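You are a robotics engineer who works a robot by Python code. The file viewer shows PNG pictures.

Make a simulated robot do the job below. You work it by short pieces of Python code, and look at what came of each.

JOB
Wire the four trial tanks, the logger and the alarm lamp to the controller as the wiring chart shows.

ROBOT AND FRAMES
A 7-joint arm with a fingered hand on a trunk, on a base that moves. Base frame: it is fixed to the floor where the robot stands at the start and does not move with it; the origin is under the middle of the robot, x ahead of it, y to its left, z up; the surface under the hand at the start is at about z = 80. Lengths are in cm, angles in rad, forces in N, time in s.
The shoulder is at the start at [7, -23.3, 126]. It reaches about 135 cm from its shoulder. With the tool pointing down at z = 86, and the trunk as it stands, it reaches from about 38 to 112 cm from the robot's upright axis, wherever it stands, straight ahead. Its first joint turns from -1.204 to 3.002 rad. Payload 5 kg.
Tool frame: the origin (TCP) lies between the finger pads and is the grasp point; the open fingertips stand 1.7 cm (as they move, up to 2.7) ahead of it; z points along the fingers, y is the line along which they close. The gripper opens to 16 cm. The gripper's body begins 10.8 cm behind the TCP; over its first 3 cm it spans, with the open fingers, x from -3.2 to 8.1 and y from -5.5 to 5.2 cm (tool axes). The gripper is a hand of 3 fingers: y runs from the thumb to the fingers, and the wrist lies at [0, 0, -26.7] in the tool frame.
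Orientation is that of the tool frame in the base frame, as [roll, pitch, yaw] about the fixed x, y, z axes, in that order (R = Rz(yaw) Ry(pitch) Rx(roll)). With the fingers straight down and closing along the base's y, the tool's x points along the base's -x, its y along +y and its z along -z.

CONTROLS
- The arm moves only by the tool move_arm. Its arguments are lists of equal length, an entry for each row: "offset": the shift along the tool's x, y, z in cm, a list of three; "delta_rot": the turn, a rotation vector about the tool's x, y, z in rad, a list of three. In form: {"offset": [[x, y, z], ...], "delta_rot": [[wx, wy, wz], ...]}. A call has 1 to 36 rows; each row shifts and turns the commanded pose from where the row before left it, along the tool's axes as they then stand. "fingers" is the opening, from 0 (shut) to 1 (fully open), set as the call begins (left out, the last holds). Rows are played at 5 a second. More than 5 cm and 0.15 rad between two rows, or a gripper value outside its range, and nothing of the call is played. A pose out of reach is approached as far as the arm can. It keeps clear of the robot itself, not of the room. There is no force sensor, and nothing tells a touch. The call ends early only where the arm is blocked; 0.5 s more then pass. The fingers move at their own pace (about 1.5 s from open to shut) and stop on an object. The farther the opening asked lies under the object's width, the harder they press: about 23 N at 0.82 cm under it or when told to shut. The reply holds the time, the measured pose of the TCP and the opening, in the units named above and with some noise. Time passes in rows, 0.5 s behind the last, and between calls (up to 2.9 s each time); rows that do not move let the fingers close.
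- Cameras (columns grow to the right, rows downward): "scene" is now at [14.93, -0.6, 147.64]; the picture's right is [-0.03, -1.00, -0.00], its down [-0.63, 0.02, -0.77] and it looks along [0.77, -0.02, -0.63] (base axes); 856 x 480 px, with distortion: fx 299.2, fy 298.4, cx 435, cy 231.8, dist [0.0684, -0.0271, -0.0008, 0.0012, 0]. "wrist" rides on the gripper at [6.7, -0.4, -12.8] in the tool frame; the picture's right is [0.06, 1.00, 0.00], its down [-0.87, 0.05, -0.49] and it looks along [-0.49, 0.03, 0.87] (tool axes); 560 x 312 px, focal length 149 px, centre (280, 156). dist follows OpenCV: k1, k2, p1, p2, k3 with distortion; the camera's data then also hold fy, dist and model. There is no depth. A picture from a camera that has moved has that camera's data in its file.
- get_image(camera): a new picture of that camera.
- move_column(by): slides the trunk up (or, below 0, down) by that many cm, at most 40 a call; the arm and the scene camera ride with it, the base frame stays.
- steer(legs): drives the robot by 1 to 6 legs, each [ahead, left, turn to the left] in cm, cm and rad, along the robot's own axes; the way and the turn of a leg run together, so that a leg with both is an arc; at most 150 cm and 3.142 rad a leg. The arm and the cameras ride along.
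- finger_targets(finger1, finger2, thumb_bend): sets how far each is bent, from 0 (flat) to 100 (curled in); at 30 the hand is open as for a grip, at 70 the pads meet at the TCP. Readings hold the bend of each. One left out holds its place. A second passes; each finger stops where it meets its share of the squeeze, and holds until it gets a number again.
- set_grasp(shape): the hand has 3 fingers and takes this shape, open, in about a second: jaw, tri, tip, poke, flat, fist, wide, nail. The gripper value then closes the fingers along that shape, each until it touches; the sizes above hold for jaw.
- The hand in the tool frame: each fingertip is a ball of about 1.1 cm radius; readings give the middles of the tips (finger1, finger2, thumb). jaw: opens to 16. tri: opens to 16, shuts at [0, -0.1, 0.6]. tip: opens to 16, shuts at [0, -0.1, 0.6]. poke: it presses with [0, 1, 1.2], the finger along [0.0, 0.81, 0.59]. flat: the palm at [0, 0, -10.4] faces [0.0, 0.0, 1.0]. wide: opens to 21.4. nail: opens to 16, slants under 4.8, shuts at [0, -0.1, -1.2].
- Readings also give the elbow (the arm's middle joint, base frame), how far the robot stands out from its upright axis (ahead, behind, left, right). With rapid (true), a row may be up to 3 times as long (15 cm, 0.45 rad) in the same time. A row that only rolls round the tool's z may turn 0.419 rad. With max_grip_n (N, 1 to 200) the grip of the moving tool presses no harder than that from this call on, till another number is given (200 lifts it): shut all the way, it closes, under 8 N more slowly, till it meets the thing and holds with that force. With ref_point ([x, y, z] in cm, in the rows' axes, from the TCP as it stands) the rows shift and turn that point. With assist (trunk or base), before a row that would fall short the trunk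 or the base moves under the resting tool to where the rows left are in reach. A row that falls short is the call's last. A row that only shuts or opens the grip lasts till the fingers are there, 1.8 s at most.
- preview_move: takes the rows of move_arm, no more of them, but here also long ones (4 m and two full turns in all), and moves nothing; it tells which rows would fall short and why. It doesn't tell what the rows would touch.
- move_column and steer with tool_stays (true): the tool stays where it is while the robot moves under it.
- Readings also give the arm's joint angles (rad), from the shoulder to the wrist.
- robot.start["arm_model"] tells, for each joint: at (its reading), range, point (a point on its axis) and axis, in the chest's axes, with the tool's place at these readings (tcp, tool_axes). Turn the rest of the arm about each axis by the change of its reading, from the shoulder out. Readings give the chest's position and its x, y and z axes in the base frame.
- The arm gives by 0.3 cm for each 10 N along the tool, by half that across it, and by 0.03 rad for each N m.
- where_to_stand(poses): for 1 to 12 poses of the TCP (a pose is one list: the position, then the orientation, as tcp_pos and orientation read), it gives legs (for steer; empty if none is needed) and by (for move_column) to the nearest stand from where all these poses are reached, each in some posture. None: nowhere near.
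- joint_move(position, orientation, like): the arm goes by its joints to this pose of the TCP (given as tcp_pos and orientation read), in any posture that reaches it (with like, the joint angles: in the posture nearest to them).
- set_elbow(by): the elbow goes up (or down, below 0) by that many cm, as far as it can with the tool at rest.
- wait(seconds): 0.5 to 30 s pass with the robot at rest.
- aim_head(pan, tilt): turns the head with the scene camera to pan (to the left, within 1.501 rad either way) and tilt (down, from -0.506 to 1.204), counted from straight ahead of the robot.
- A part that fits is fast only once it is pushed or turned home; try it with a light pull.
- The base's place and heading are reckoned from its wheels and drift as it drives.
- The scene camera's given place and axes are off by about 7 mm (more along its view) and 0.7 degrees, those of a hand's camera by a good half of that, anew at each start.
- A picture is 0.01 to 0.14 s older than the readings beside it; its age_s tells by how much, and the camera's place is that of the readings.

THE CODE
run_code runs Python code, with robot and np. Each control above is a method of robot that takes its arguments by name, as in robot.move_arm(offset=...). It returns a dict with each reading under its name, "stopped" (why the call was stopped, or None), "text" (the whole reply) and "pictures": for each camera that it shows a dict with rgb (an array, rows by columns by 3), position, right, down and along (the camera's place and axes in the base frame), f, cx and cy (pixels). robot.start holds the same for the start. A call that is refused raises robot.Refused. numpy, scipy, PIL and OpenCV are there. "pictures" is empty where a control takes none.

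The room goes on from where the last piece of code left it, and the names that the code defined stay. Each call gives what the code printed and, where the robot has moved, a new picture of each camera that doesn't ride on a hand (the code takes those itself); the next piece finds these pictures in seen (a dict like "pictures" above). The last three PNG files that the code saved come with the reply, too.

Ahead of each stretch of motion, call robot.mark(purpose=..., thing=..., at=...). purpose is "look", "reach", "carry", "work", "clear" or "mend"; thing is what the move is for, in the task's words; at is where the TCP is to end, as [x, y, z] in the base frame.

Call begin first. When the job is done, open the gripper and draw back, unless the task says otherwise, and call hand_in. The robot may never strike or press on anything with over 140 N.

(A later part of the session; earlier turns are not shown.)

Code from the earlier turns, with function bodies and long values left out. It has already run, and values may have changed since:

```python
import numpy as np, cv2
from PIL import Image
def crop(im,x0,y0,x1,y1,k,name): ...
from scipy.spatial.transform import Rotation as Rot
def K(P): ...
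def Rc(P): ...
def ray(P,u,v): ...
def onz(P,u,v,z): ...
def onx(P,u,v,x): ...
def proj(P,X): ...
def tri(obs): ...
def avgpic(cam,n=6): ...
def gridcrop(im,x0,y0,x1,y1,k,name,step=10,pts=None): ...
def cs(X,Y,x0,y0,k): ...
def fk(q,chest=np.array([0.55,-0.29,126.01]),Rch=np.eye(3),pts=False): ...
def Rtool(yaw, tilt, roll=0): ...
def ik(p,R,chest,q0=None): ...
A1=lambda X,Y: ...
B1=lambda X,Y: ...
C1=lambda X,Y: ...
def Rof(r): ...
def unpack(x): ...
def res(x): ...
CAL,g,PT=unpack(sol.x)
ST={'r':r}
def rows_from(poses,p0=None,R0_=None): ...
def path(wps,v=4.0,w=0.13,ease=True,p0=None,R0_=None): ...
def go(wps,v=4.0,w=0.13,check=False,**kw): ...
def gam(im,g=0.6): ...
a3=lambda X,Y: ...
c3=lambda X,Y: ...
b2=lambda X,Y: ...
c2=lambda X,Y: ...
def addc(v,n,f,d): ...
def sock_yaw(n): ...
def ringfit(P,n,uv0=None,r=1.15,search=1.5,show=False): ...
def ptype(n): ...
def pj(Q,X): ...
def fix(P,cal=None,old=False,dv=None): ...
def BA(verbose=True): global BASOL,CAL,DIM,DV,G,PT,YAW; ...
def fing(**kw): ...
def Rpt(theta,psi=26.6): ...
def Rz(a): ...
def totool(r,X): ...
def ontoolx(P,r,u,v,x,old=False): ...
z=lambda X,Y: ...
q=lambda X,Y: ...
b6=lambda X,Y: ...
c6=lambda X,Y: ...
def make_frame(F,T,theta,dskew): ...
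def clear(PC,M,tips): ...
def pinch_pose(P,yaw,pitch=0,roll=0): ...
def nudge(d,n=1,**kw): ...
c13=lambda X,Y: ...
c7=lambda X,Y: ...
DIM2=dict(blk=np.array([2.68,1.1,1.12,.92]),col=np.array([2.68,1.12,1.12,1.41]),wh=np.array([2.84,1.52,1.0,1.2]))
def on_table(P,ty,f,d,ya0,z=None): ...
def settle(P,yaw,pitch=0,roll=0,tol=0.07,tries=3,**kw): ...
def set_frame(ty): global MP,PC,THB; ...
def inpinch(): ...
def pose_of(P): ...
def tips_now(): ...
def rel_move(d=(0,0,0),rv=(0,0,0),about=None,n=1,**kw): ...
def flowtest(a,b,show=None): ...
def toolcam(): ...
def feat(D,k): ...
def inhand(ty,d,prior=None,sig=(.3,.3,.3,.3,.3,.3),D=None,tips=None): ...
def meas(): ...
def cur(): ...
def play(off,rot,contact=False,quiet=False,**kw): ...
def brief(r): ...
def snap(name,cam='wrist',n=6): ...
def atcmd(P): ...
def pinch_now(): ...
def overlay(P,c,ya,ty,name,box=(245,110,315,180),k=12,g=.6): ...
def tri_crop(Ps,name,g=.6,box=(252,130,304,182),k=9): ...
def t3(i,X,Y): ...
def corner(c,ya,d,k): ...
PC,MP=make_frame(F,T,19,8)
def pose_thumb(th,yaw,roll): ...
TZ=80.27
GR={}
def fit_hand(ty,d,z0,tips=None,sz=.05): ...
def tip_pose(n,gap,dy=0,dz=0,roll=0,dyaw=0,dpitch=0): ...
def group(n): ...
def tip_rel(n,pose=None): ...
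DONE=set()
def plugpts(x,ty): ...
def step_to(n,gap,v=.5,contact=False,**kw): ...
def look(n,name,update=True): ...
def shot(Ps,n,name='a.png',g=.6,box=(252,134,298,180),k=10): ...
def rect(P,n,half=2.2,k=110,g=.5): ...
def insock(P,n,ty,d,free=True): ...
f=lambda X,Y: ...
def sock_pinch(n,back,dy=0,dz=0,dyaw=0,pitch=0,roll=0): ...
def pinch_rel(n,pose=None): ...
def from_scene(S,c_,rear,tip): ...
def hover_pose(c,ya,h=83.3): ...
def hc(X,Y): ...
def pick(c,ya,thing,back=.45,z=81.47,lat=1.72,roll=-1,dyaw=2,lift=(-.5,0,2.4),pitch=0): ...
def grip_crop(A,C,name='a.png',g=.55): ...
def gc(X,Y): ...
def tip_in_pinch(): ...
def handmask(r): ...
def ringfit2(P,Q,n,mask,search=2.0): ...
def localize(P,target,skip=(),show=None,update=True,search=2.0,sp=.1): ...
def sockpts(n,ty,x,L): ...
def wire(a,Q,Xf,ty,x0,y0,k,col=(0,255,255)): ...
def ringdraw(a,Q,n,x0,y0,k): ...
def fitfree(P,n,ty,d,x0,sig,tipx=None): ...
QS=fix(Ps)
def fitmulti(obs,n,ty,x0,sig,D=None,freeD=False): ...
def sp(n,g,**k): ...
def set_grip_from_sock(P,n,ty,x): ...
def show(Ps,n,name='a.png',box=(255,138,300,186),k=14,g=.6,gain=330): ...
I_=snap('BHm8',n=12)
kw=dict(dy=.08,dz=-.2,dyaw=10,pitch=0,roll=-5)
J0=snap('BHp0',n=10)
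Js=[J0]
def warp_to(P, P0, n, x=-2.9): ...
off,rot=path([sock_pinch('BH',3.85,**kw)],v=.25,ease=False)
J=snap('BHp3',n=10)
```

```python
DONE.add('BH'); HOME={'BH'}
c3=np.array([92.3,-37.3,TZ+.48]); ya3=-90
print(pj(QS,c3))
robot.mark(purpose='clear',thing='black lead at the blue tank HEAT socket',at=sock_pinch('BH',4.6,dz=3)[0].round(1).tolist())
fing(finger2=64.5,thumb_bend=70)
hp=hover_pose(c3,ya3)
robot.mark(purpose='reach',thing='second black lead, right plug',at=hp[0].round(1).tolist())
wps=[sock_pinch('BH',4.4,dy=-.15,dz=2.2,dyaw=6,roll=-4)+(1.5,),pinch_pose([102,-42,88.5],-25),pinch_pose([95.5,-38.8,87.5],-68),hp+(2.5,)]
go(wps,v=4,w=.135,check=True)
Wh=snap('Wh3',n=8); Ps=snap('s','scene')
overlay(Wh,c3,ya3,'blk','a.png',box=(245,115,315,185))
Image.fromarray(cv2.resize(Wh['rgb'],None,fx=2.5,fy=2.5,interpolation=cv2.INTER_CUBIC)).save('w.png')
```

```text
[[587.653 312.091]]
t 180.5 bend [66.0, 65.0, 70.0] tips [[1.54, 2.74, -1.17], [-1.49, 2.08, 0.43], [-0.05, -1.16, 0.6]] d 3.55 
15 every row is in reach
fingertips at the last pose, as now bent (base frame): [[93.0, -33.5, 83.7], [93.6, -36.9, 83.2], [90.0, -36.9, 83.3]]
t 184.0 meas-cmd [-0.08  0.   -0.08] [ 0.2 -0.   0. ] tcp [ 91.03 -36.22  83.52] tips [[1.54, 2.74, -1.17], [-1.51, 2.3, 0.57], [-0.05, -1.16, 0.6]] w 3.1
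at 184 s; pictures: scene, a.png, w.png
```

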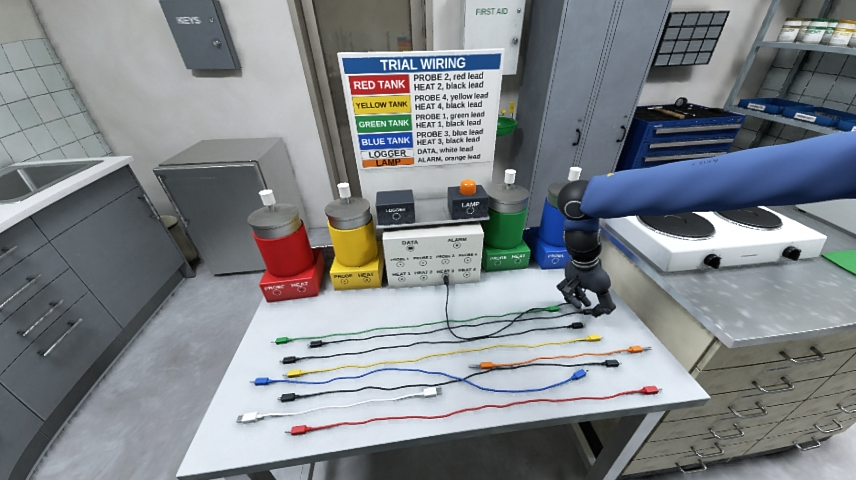

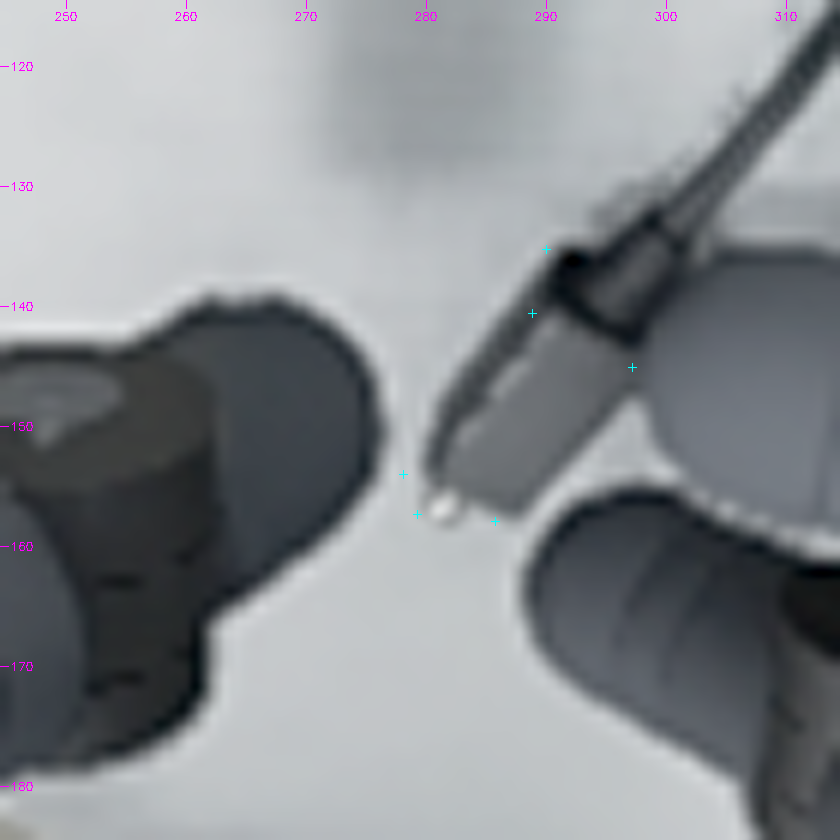

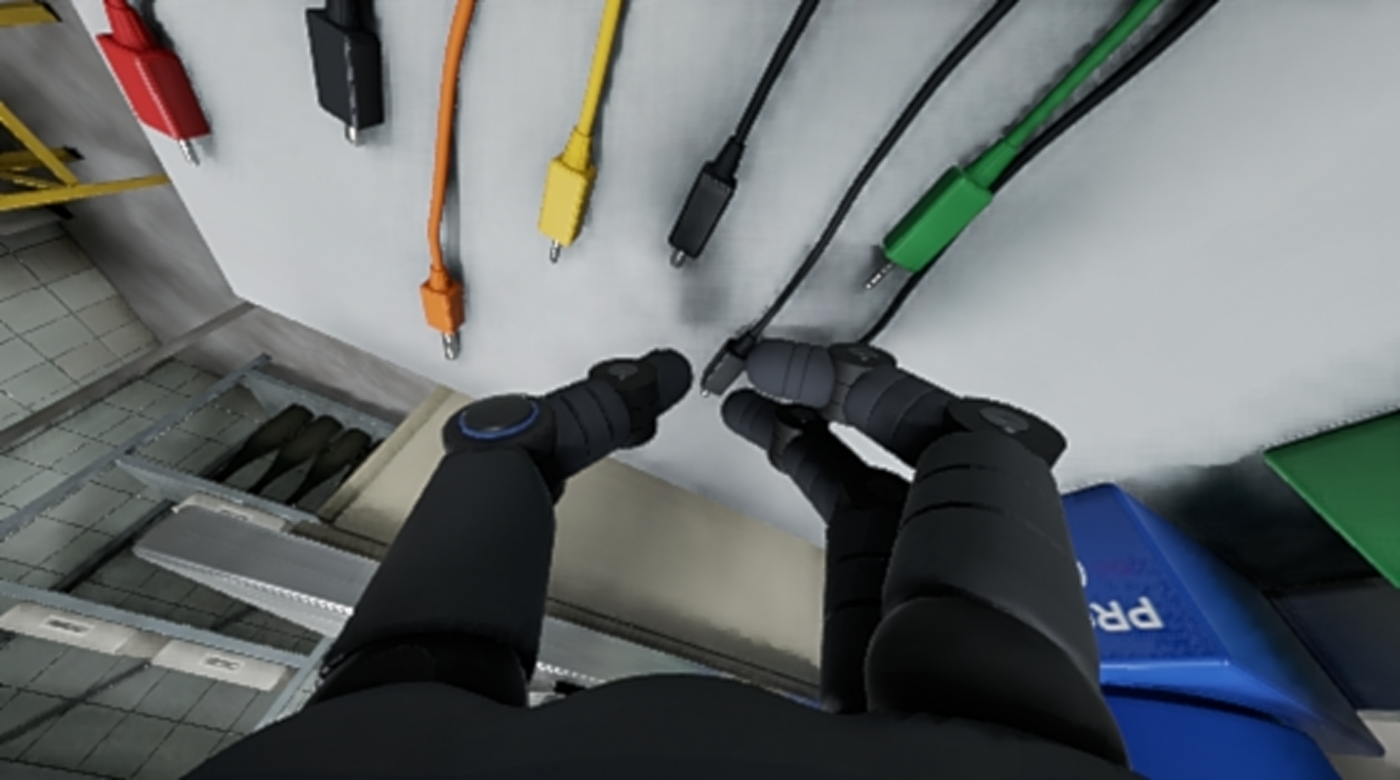

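```python
c,ya=on_table(atcmd(Wh),'blk',hc,{(-1,-1,1):(558,297),(-1,1,1):(640,345),(1,1,1):(518,520),(1,-1,1):(440,470),(-1,-1,-1):(562,248),'r':(668,232)},-90)
Q=fix(atcmd(Wh))
print([onz(Q,u/2.5,v/2.5,TZ+.18).round(1).tolist() for u,v in [(1210,3),(1110,90),(1010,175),(930,262),(890,315),(864,341)]])
print('green',[onz(Q,u/2.5,v/2.5,TZ+.55).round(1).tolist() for u,v in [(1150,3),(1075,80),(1010,145),(975,188),(897,262),(868,288)]])
overlay(Wh,c,ya,'blk','a.png',box=(265,120,315,170),k=14)
Image.fromarray(cv2.resize(Ps['rgb'][240:400,400:680],None,fx=5,fy=5,interpolation=cv2.INTER_CUBIC)).save('s.png')
```

```text
plug [ 92.45 -37.13] yaw -87.4 res [-0.8  0.9  1.   1.2  0.3 -0.1 -1.   0.4 -0.  -0.4  0.4 -1.7]
[[95.6, -22.0, 80.4], [95.6, -23.8, 80.4], [95.4, -26.0, 80.4], [95.8, -28.9, 80.4], [96.4, -31.1, 80.4], [96.5, -32.6, 80.4]]
green [[94.5, -22.7, 80.8], [94.5, -24.1, 80.8], [94.6, -25.6, 80.8], [94.8, -26.7, 80.8], [94.7, -29.4, 80.8], [94.7, -30.6, 80.8]]
at 184 s; pictures: a.png, s.png
```

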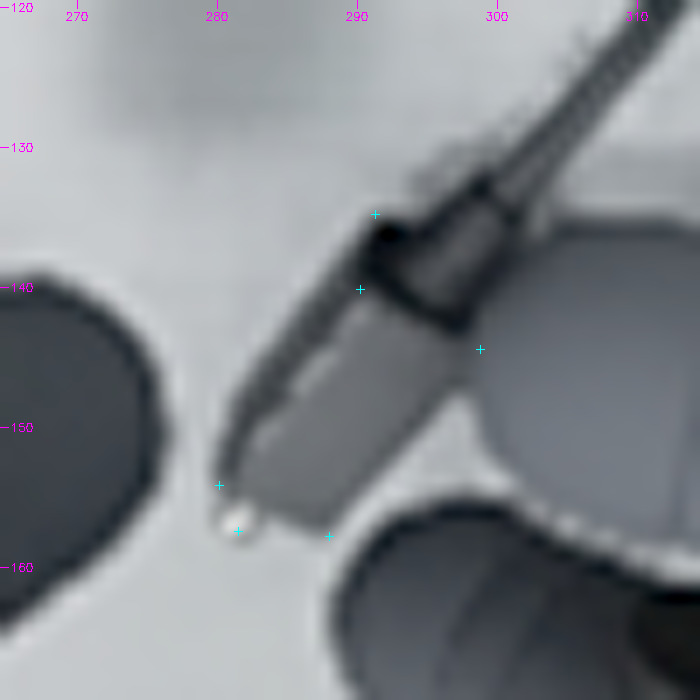

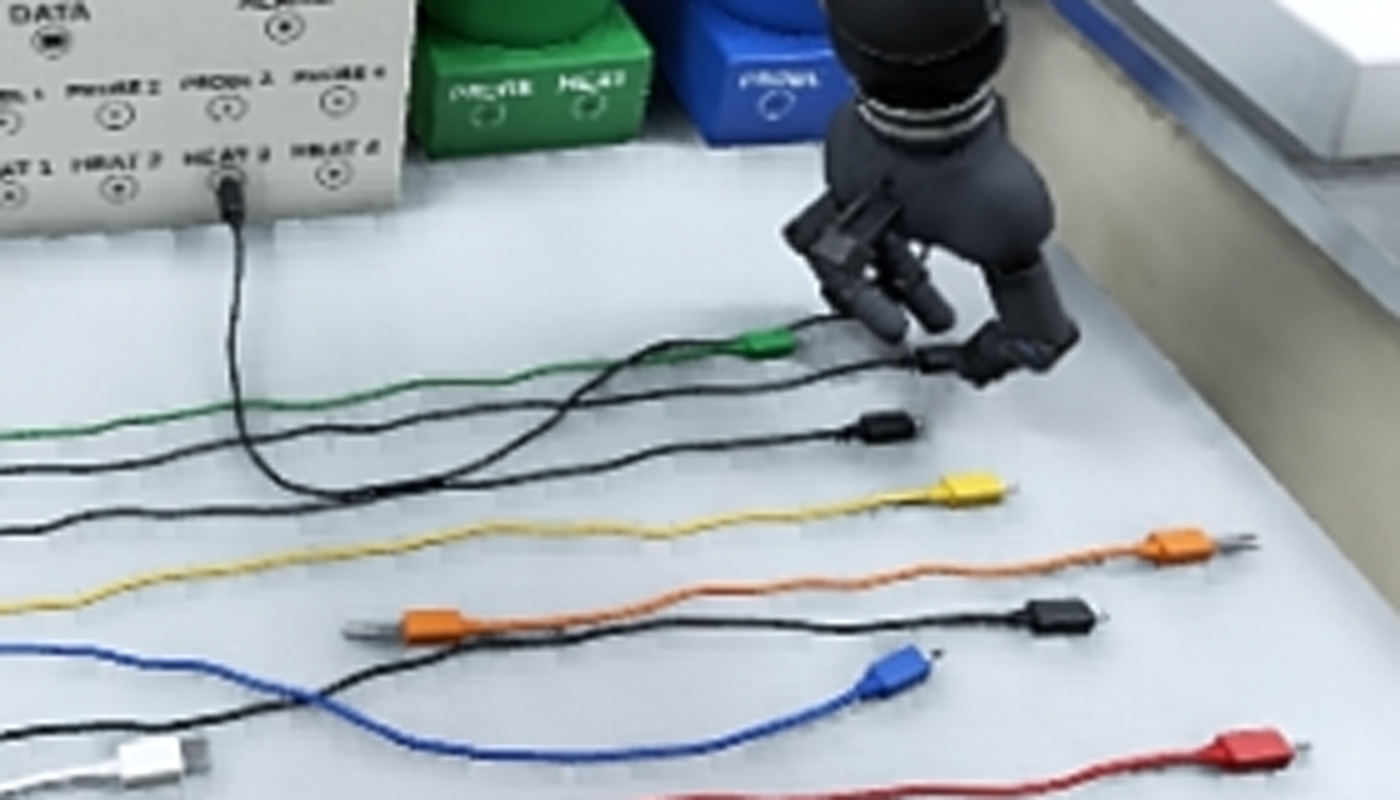

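```python
DIM2['blk']=np.array([2.55,1.04,1.0,.92])
c[2]=TZ+.5
A,B,C=pick(c,ya,'second black lead, right plug',back=.55)
print(inpinch().tolist())
def grip3(A,B,C,name='a.png',box=(258,136,298,176),k=14): Image.fromarray(np.hstack([gridcrop(np.clip((P['rgb']/255.)**.6*330,0,255).astype(np.uint8),*box,k,None,step=5) for P in (A,B,C)])).save(name)
def g3(X,Y): return cs(X%560,Y,258,136,14)
grip3(A,B,C)
def table_inhand(P,c,ya):
    p,R=P['cmd']; cc=(R.T@(c-p)-PC)@MP; e=Rot.from_matrix(MP.T@R.T@Rz(ya)).as_euler('ZYX',degrees=True); print('on table, in pinch frame',cc.round(2),e.round(1)); return cc
table_inhand(A,c,ya)
```

```text
t 185.1 meas-cmd [ 0.04 -0.16  0.12] [ 0.   0.  -0.4] tcp [ 91.77 -35.98  81.77] tips [[1.54, 2.74, -1.17], [-1.51, 2.3, 0.57], [-0.05, -1.16, 0.6]] w 3.1 
tips z [82.149 81.469 81.512]
t 186.5 bend [66.0, 71.0, 71.0] tips [[1.54, 2.74, -1.17], [-1.5, 1.08, 0.28], [0.03, -0.9, 0.25]] d 2.50 
t 187.6 meas-cmd [ 0.08 -0.1  -0.02] [ 0.1  0.  -0.3] tcp [ 91.79 -35.53  84.17] tips [[1.54, 2.74, -1.17], [-1.54, 1.23, 0.28], [0.05, -0.76, 0.32]] w 2.64 
t 187.6 bend [66.0, 70.0, 72.0] tips [[1.54, 2.74, -1.17], [-1.54, 1.23, 0.28], [0.05, -0.76, 0.32]] d 2.55 
[[-3.54, 1.55, 0.61], [0.17, 1.38, 0.37], [-0.46, -1.08, 0.1]]
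on table, in pinch frame [ 0.4   0.24 -0.67] [-2.  0.  1.]
at 188 s; pictures: scene, a.png
```

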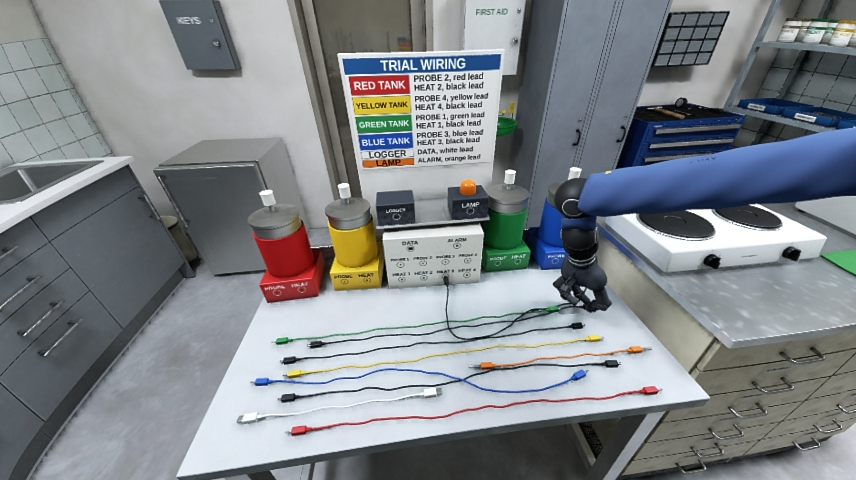

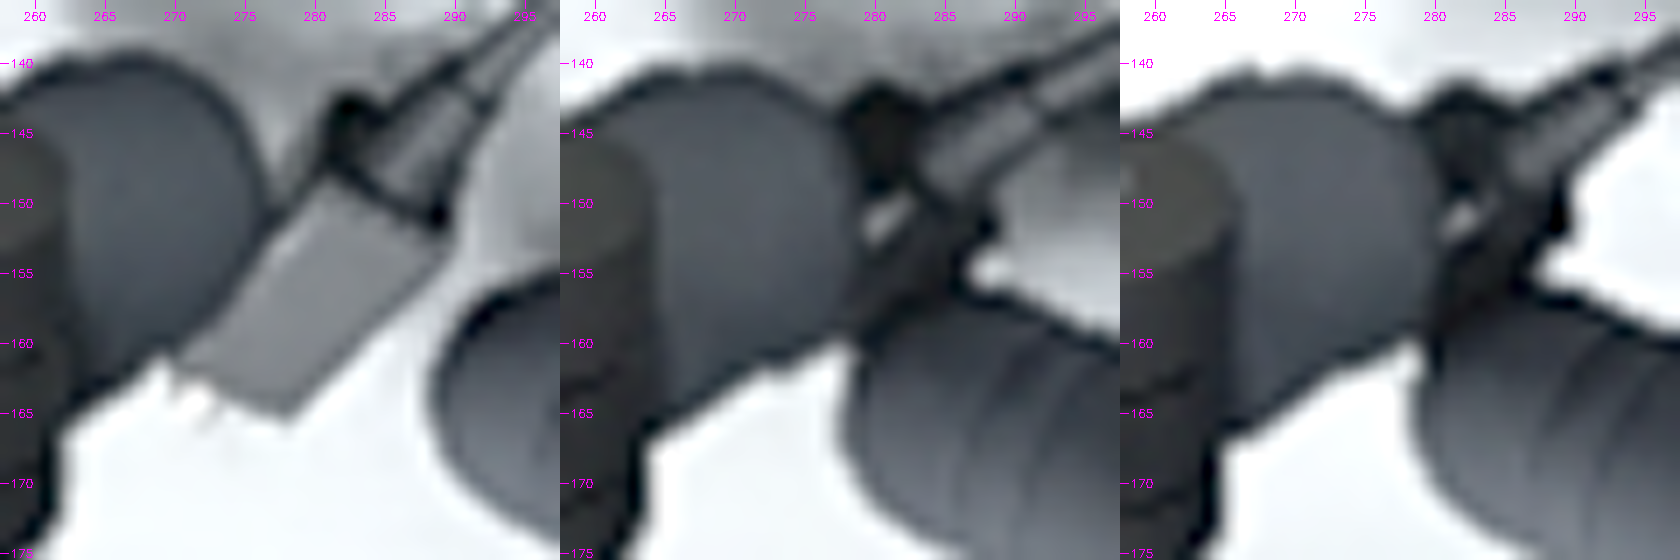

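```python
robot.mark(purpose='mend',thing='second black lead, right plug: set down to regrip',at=(cur()[0]+[0,0,-2.1]).round(1).tolist())
rel_move([0,0,-2.1],n=4,contact=True)
fing(finger2=65.5,thumb_bend=69)
A2=snap('g0b',n=8); print(inpinch().tolist())
def fit_tab(P,ty,f,d,ya0): return on_table(atcmd(P),ty,f,d,ya0)
grip3(A,C,A2)
cA,yA=on_table(atcmd(A),'blk',g3,{(-1,-1,1):(330,165),(-1,1,1):(455,230),(1,1,1):(285,428),(1,-1,1):(170,365),(-1,-1,-1):(348,95),'r':(478,85)},-88); print(cA-c)
```

```text
t 188.8 meas-cmd [0.05 0.06 0.09] [ 0.   0.1 -0.2] tcp [ 91.79 -35.53  82.07] tips [[1.54, 2.74, -1.17], [-1.54, 1.23, 0.28], [0.05, -0.76, 0.32]] w 2.64 
t 189.8 bend [66.0, 65.0, 69.0] tips [[1.54, 2.74, -1.17], [-1.55, 2.11, 0.64], [-0.04, -1.54, 0.51]] d 3.95 
[[-3.54, 1.55, 0.61], [-0.03, 2.19, -0.08], [-0.02, -1.76, 0.05]]
plug [ 92.36 -36.97] yaw -88.8 res [-0.3  1.1 -0.4  1.1 -0.  -0.5  0.1  0.1 -0.  -0.4  0.5 -1.4]
[-0.089  0.166  0.   ]
at 190 s; pictures: scene, a.png
```

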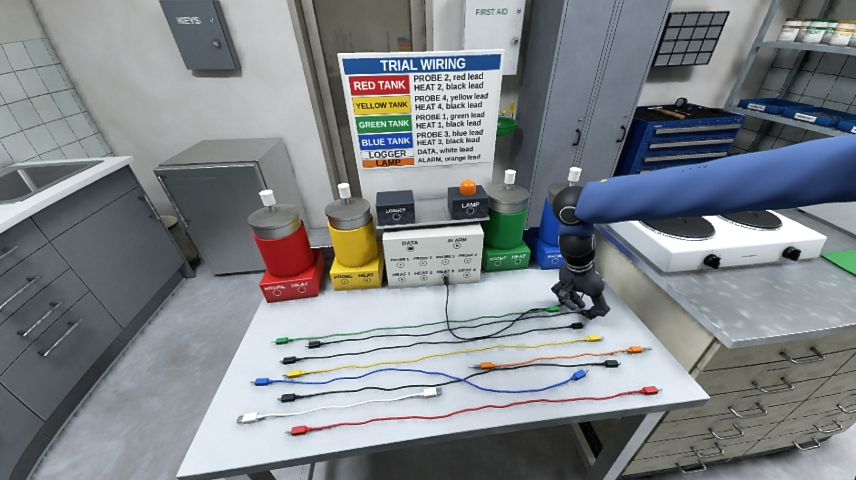

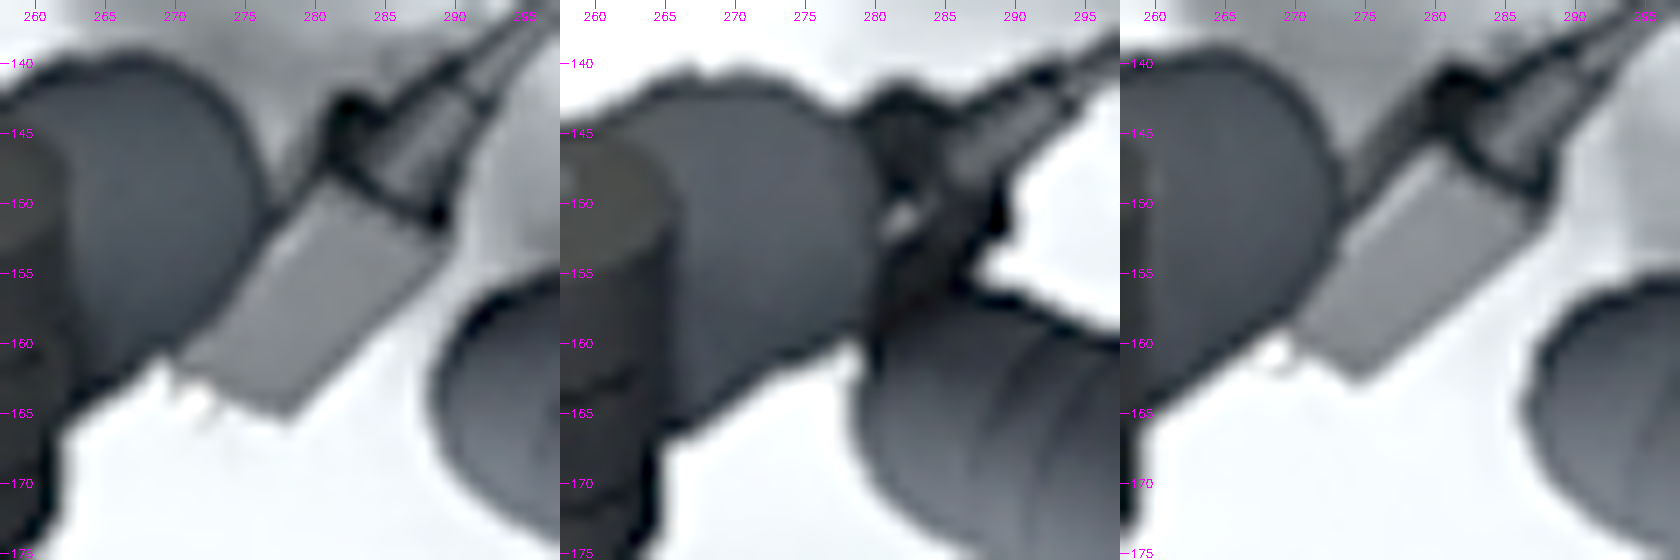

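```python
c,ya=on_table(atcmd(A2),'blk',g3,{(-1,-1,1):(1440,135),(-1,1,1):(1556,212),(1,1,1):(1362,385),(1,-1,1):(1262,315),(-1,-1,-1):(1455,68),'r':(1600,68)},-95)
def pick_pose(c,ya,back=.5,z=81.27,lat=1.72,roll=-1,dyaw=2,th_y=-1.2):
    a,l=Rz(ya)[:,0],Rz(ya)[:,1]; th=c-back*a-lat*l; th[2]=z; R=pinch_pose([0,0,0],ya+dyaw,0,roll)[1]
    return th-R@np.array([0.02,th_y,.5]),R
tg=pick_pose(c,ya,th_y=-1.48,back=.4)
robot.mark(purpose='mend',thing='second black lead, right plug: regrip',at=tg[0].round(1).tolist())
print(tg[0]-cur()[0])
go([(tg[0]+[0,0,.35],tg[1]),tg+(.25,)],v=.5,w=.08,contact=True)
pm,Rm=meas(); print('tips z',(pm+np.array(ST['r']['fingertips'])@Rm.T)[:,2])
A=snap('g0'); fing(finger2=75); B=snap('g1'); print(inpinch().tolist())
grip3(A2,A,B)
```

```text
plug [ 92.13 -36.61] yaw -95.2 res [-0.1  1.1 -0.3  0.8  0.  -0.2 -0.4  0.4  0.3 -0.5  0.4 -1.3]
[ 0.075  0.098 -0.532]
t 191.0 meas-cmd [ 0.05 -0.1   0.19] [ 0.1 -0.4  0.1] tcp [ 91.86 -35.44  81.53] tips [[1.54, 2.74, -1.17], [-1.55, 2.11, 0.64], [0.03, -1.42, 0.55]] w 3.24 
tips z [81.994 81.285 81.388]
t 192.3 bend [66.0, 71.0, 68.0] tips [[1.54, 2.74, -1.17], [-1.43, 0.85, 0.18], [0.03, -1.42, 0.55]] d 2.72 
[[-3.54, 1.55, 0.61], [0.18, 0.98, 0.48], [-0.12, -1.68, -0.02]]
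at 192 s; pictures: scene, a.png
```

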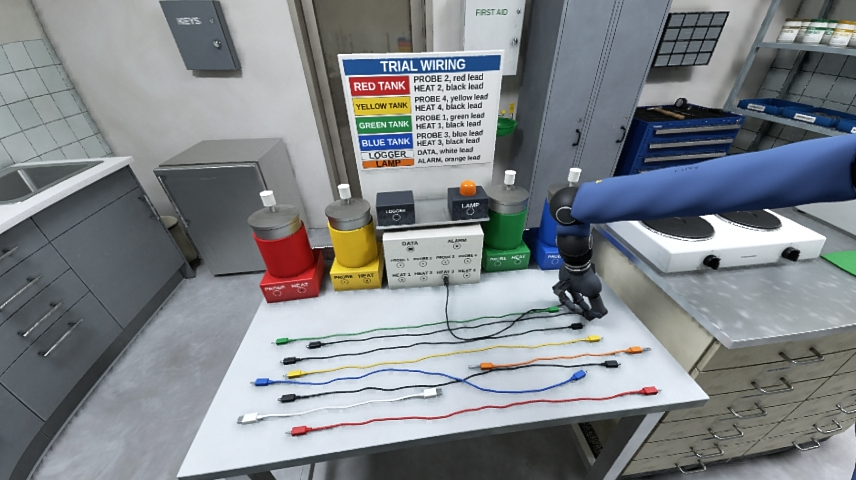

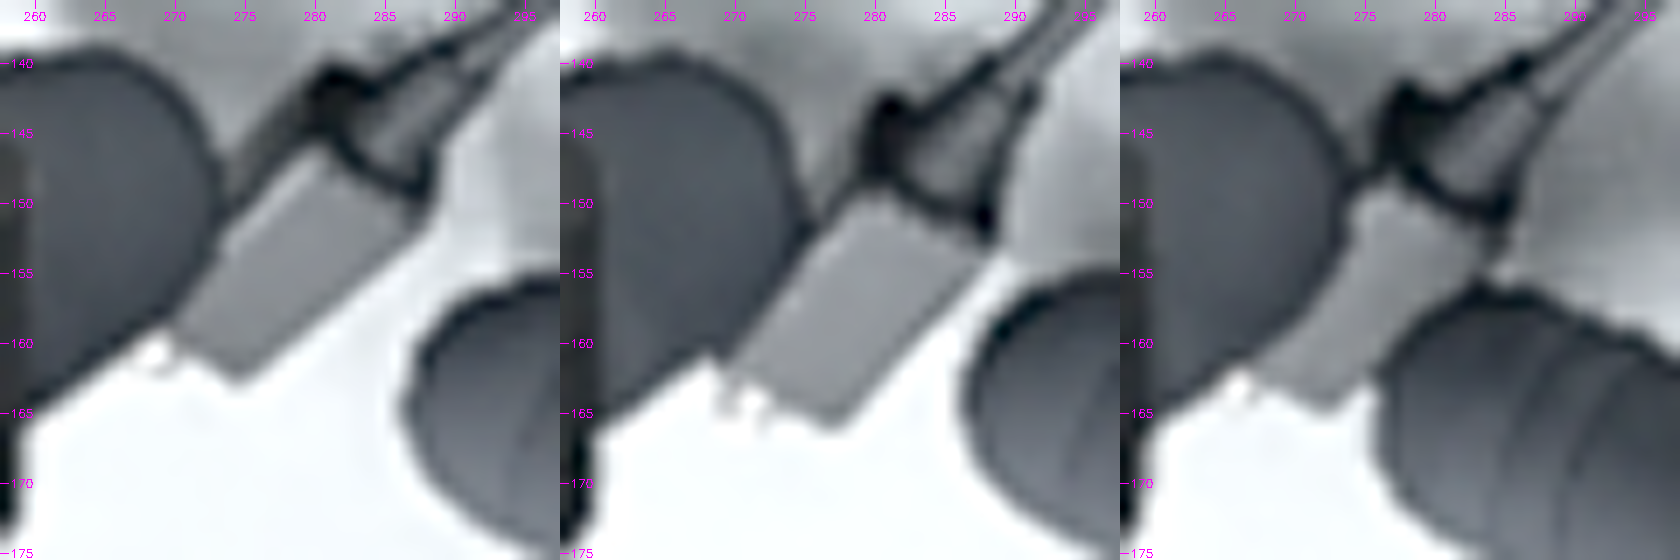

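```python
robot.mark(purpose='carry',thing='second black lead, right plug',at=(cur()[0]+[0,.5,2.6]).round(1).tolist())
p,R=cur(); off,rot=rows_from([(p+np.array([0,.2*z,z]),R) for z in (.25,.6,1.3,2.1,2.7)],p,R); r=play(off,rot); brief(r)
C=snap('g2',n=8); print(inpinch().tolist()); grip3(A,B,C)
```

```text
t 193.8 meas-cmd [ 0.23 -0.13  0.  ] [ 0.2 -0.4  0.1] tcp [ 91.97 -34.96  84.24] tips [[1.54, 2.74, -1.17], [-1.47, 1.25, 0.48], [0.06, -0.74, 0.27]] w 2.63 
t 193.8 bend [66.0, 70.0, 72.0] tips [[1.54, 2.74, -1.17], [-1.47, 1.25, 0.48], [0.06, -0.74, 0.27]] d 2.52 
[[-3.54, 1.55, 0.61], [0.17, 1.37, 0.15], [-0.49, -1.06, 0.15]]
at 194 s; pictures: scene, a.png
```

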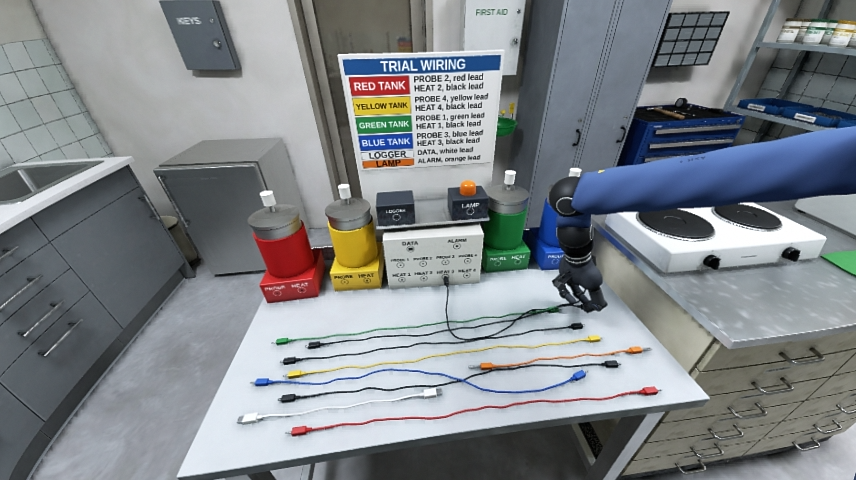

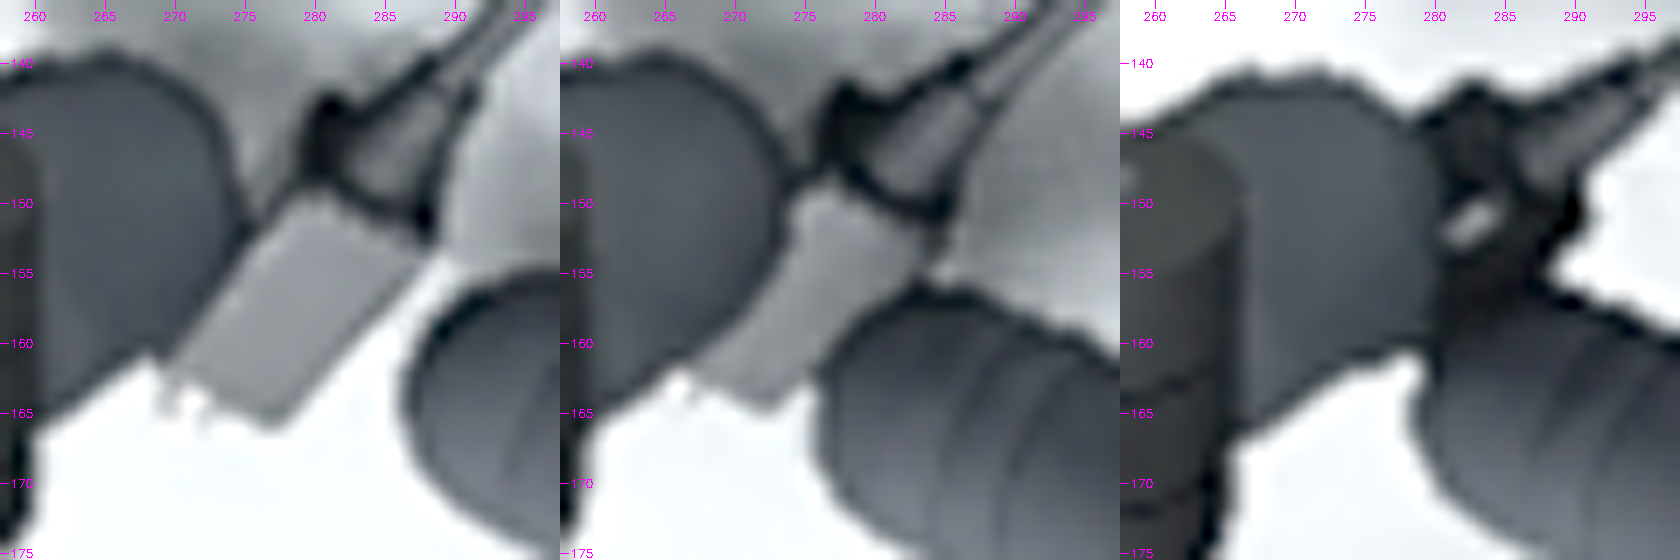

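```python
robot.mark(purpose='mend',thing='second black lead, right plug: set down to regrip lightly',at=(cur()[0]+[0,0,-2.2]).round(1).tolist())
rel_move([0,0,-2.2],n=4,contact=True)
fing(finger2=65.5,thumb_bend=69.5)
A2=snap('g0b',n=8); print(inpinch().tolist())
grip3(A,C,A2)
```

```text
t 195.0 meas-cmd [0.1  0.04 0.14] [ 0.1 -0.2  0. ] tcp [ 91.97 -34.96  82.04] tips [[1.54, 2.74, -1.17], [-1.47, 1.25, 0.48], [0.06, -0.74, 0.27]] w 2.63 
t 196.1 bend [66.0, 65.0, 69.0] tips [[1.54, 2.74, -1.17], [-1.52, 2.11, 0.52], [0.04, -1.42, 0.41]] d 3.86 
[[-3.54, 1.55, 0.61], [-0.1, 2.18, 0.02], [-0.17, -1.68, 0.11]]
at 196 s; pictures: scene, a.png
```

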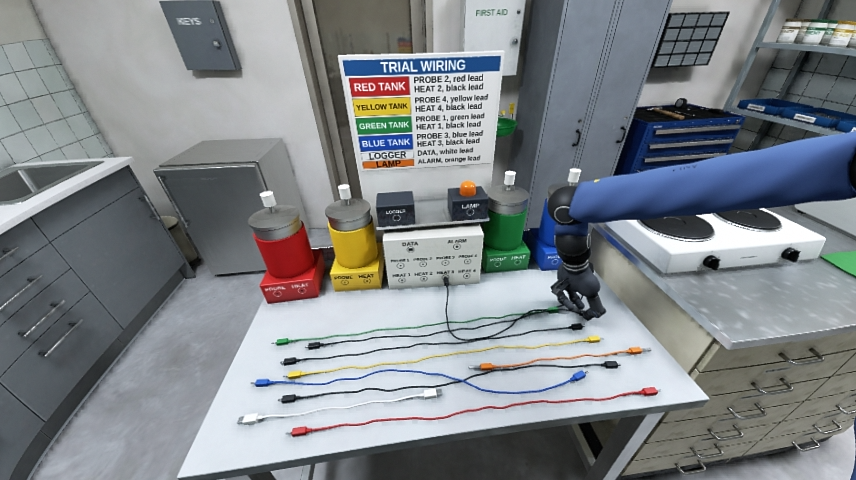

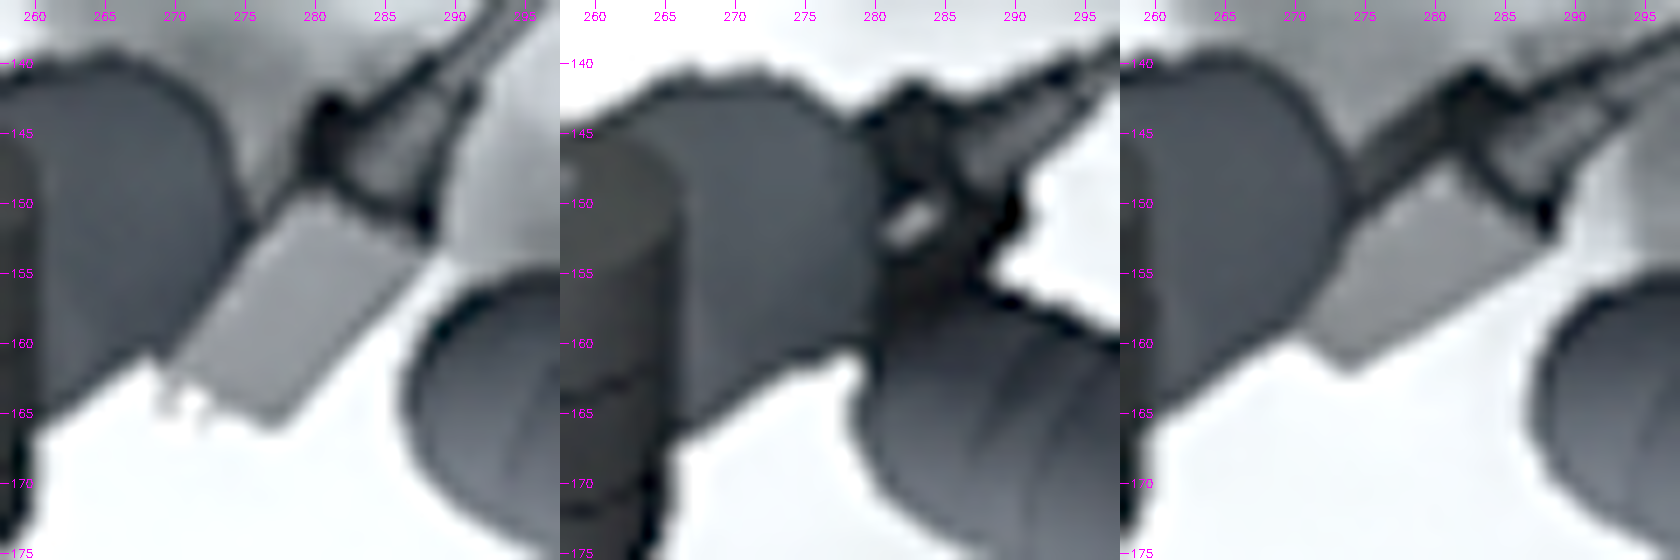

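```python
c,ya=on_table(atcmd(A2),'blk',g3,{(-1,-1,1):(1455,150),(-1,1,1):(1560,240),(1,1,1):(1352,380),(-1,-1,-1):(1475,68),'r':(1615,102)},-105)
tg=pick_pose(c,ya,th_y=-1.38,back=.45,z=81.38,roll=-3,dyaw=3)
robot.mark(purpose='mend',thing='second black lead, right plug: regrip',at=tg[0].round(1).tolist())
print(tg[0]-cur()[0])
go([(tg[0]+[0,0,.35],tg[1]),tg+(.25,)],v=.5,w=.08,contact=True,max_grip_n=8)
pm,Rm=meas(); print('tips z',(pm+np.array(ST['r']['fingertips'])@Rm.T)[:,2])
A=snap('g0'); fing(finger2=75); B=snap('g1'); print(inpinch().tolist())
grip3(A2,A,B)
```

```text
plug [ 92.18 -36.13] yaw -108.4 res [-0.1  1.  -0.2  0.2 -0.6  0.3 -0.1  0.5  0.9 -1.8]
[ 0.136  0.093 -0.421]
t 197.8 meas-cmd [0.03 0.08 0.15] [-0.3 -0.2  0.2] tcp [ 92.1  -34.86  81.61] tips [[1.54, 2.74, -1.17], [-1.53, 2.03, 0.61], [0.04, -1.42, 0.41]] w 3.28 
tips z [81.954 81.279 81.615]
t 199.1 bend [66.0, 69.0, 69.0] tips [[1.54, 2.74, -1.17], [-1.47, 1.38, 0.49], [0.04, -1.42, 0.41]] d 3.18 
[[-3.54, 1.55, 0.61], [0.12, 1.49, 0.13], [-0.17, -1.68, 0.11]]
at 199 s; pictures: scene, a.png
```

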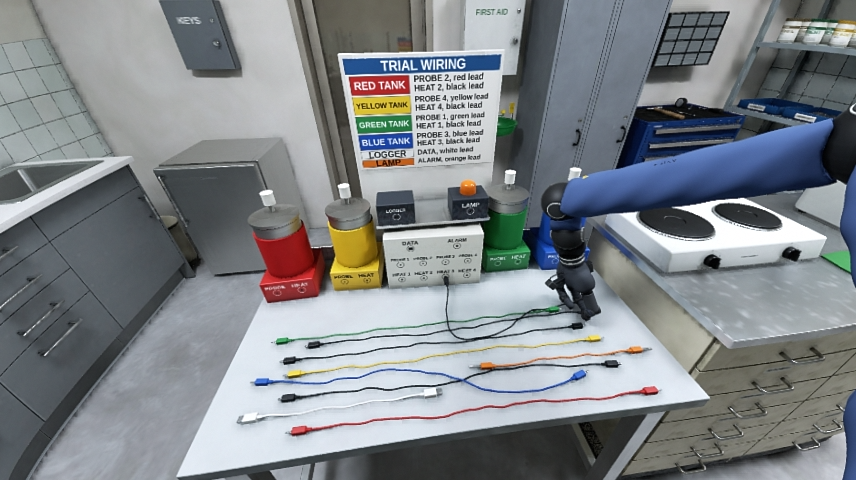

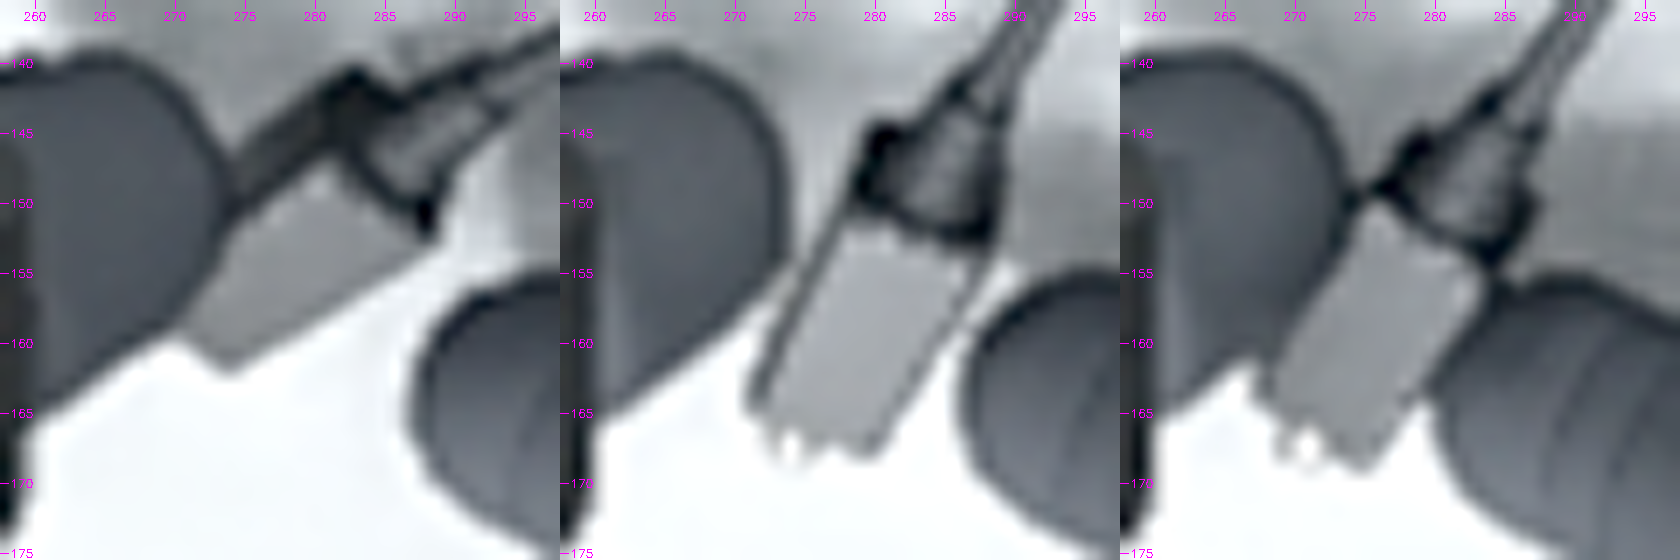

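```python
robot.mark(purpose='carry',thing='second black lead, right plug',at=(cur()[0]+[0,.5,2.6]).round(1).tolist())
p,R=cur(); off,rot=rows_from([(p+np.array([0,.2*z,z]),R) for z in (.4,1.1,2,2.7)],p,R); r=play(off,rot); brief(r)
C=snap('g2',n=8); print(inpinch().tolist())
def grip3(A,B,C,name='a.png',box=(258,136,298,176),k=14): Image.fromarray(np.hstack([gridcrop(gam(P['rgb'],.65),*box,k,None,step=5) for P in (A,B,C)])).save(name)
grip3(A,B,C)
```

```text
t 200.3 meas-cmd [0.02 0.13 0.02] [-0.2 -0.2  0.2] tcp [ 92.11 -34.27  84.32] tips [[1.54, 2.74, -1.17], [-1.49, 1.29, 0.4], [0.01, -1.54, 0.47]] w 3.32 
t 200.3 bend [66.0, 70.0, 69.0] tips [[1.54, 2.74, -1.17], [-1.49, 1.29, 0.4], [0.01, -1.54, 0.47]] d 3.20 
[[-3.54, 1.55, 0.61], [0.14, 1.41, 0.23], [-0.08, -1.78, 0.08]]
at 200 s; pictures: scene, a.png
```

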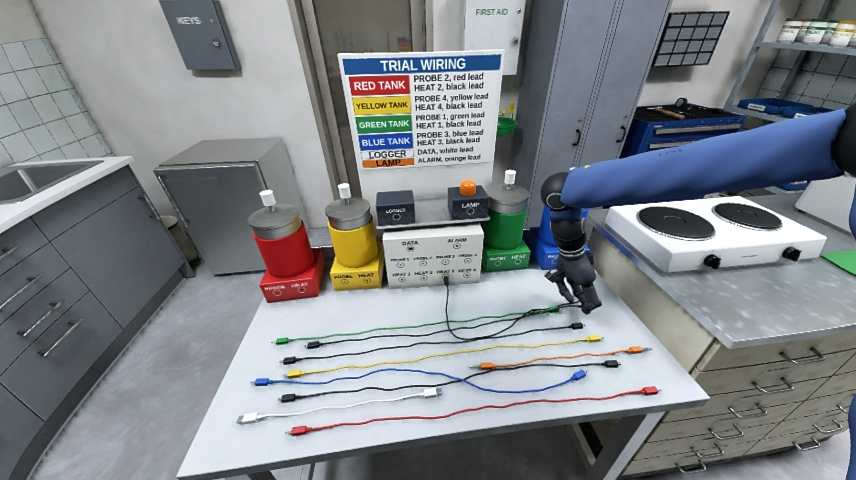

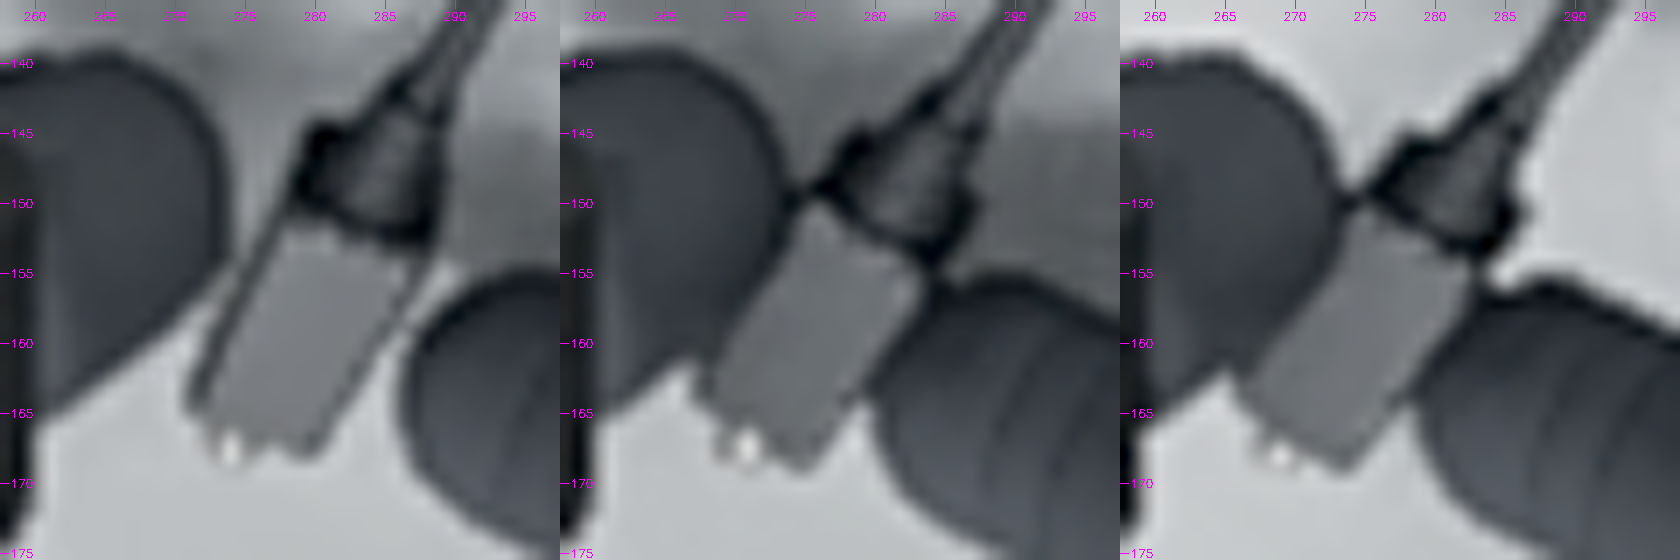

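```python
x=fit_hand('blk',{(-1,-1,1):g3(1362,192),(-1,1,1):g3(1485,260),(1,1,1):g3(1350,478),(1,-1,1):g3(1228,395),(-1,-1,-1):g3(1408,132),(-1,1,-1):g3(1530,205),'r':g3(1510,108)},-.61,tips=ST['r']['fingertips'])
print(tip_in_pinch())
def handwire(P,name='a.png',box=(258,136,298,176),k=18):
    x=GR['x']; a=gridcrop(gam(P['rgb'],.65),*box,k,None,step=5); b=a.copy()
    wire(a,toolcam(),lambda L:PC+(x[:3]+np.array(L)@Rot.from_euler('ZYX',[x[3],-x[4],x[5]]).as_matrix().T)@MP.T,GR['ty'],box[0],box[1],k)
    Image.fromarray(np.hstack([b,a])).save(name)
handwire(C)
print(pinch_now())
wps=[pinch_pose([94,-32.5,88],-85),pinch_pose([97.5,-25,91],-40),pinch_pose([99.5,-13,91.5],5),pinch_pose([100.5,-1,91],22),pinch_pose([101,7.5,89],10),tip_pose('H2',3.5,dz=1.2),tip_pose('H2',1.3)+(1.5,)]
off,rot=path(wps,v=3.5,w=.13); print(len(off),robot.preview_move(offset=off,delta_rot=rot)['text'])
```

```text
centre [ 0.87 -0.04 -0.61] yaw,pitch,roll [ 1.   3.6 15.5] sd [0.06 0.03 0.05] [0.8 1.2 2. ] res [-0.   0.4 -0.4  1.1 -0.5 -0.6  0.7  0.3  0.3 -0.2 -0.5 -0.1  0.4 -1.1]
tips in plug frame [[-4.3, 2.0, 0.99], [-0.65, 1.64, 0.46], [-0.94, -1.47, 1.18]]
[ 3.06  0.   -0.47]
(array([ 92.234, -35.13 ,  83.981]), array([-105.309,    0.043,   -2.933]))
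26 every row is in reach
fingertips at the last pose, as now bent (base frame): [[102.2, 10.9, 85.3], [105.8, 10.4, 84.7], [105.4, 7.3, 84.6]]
at 200 s; pictures: scene, a.png
```

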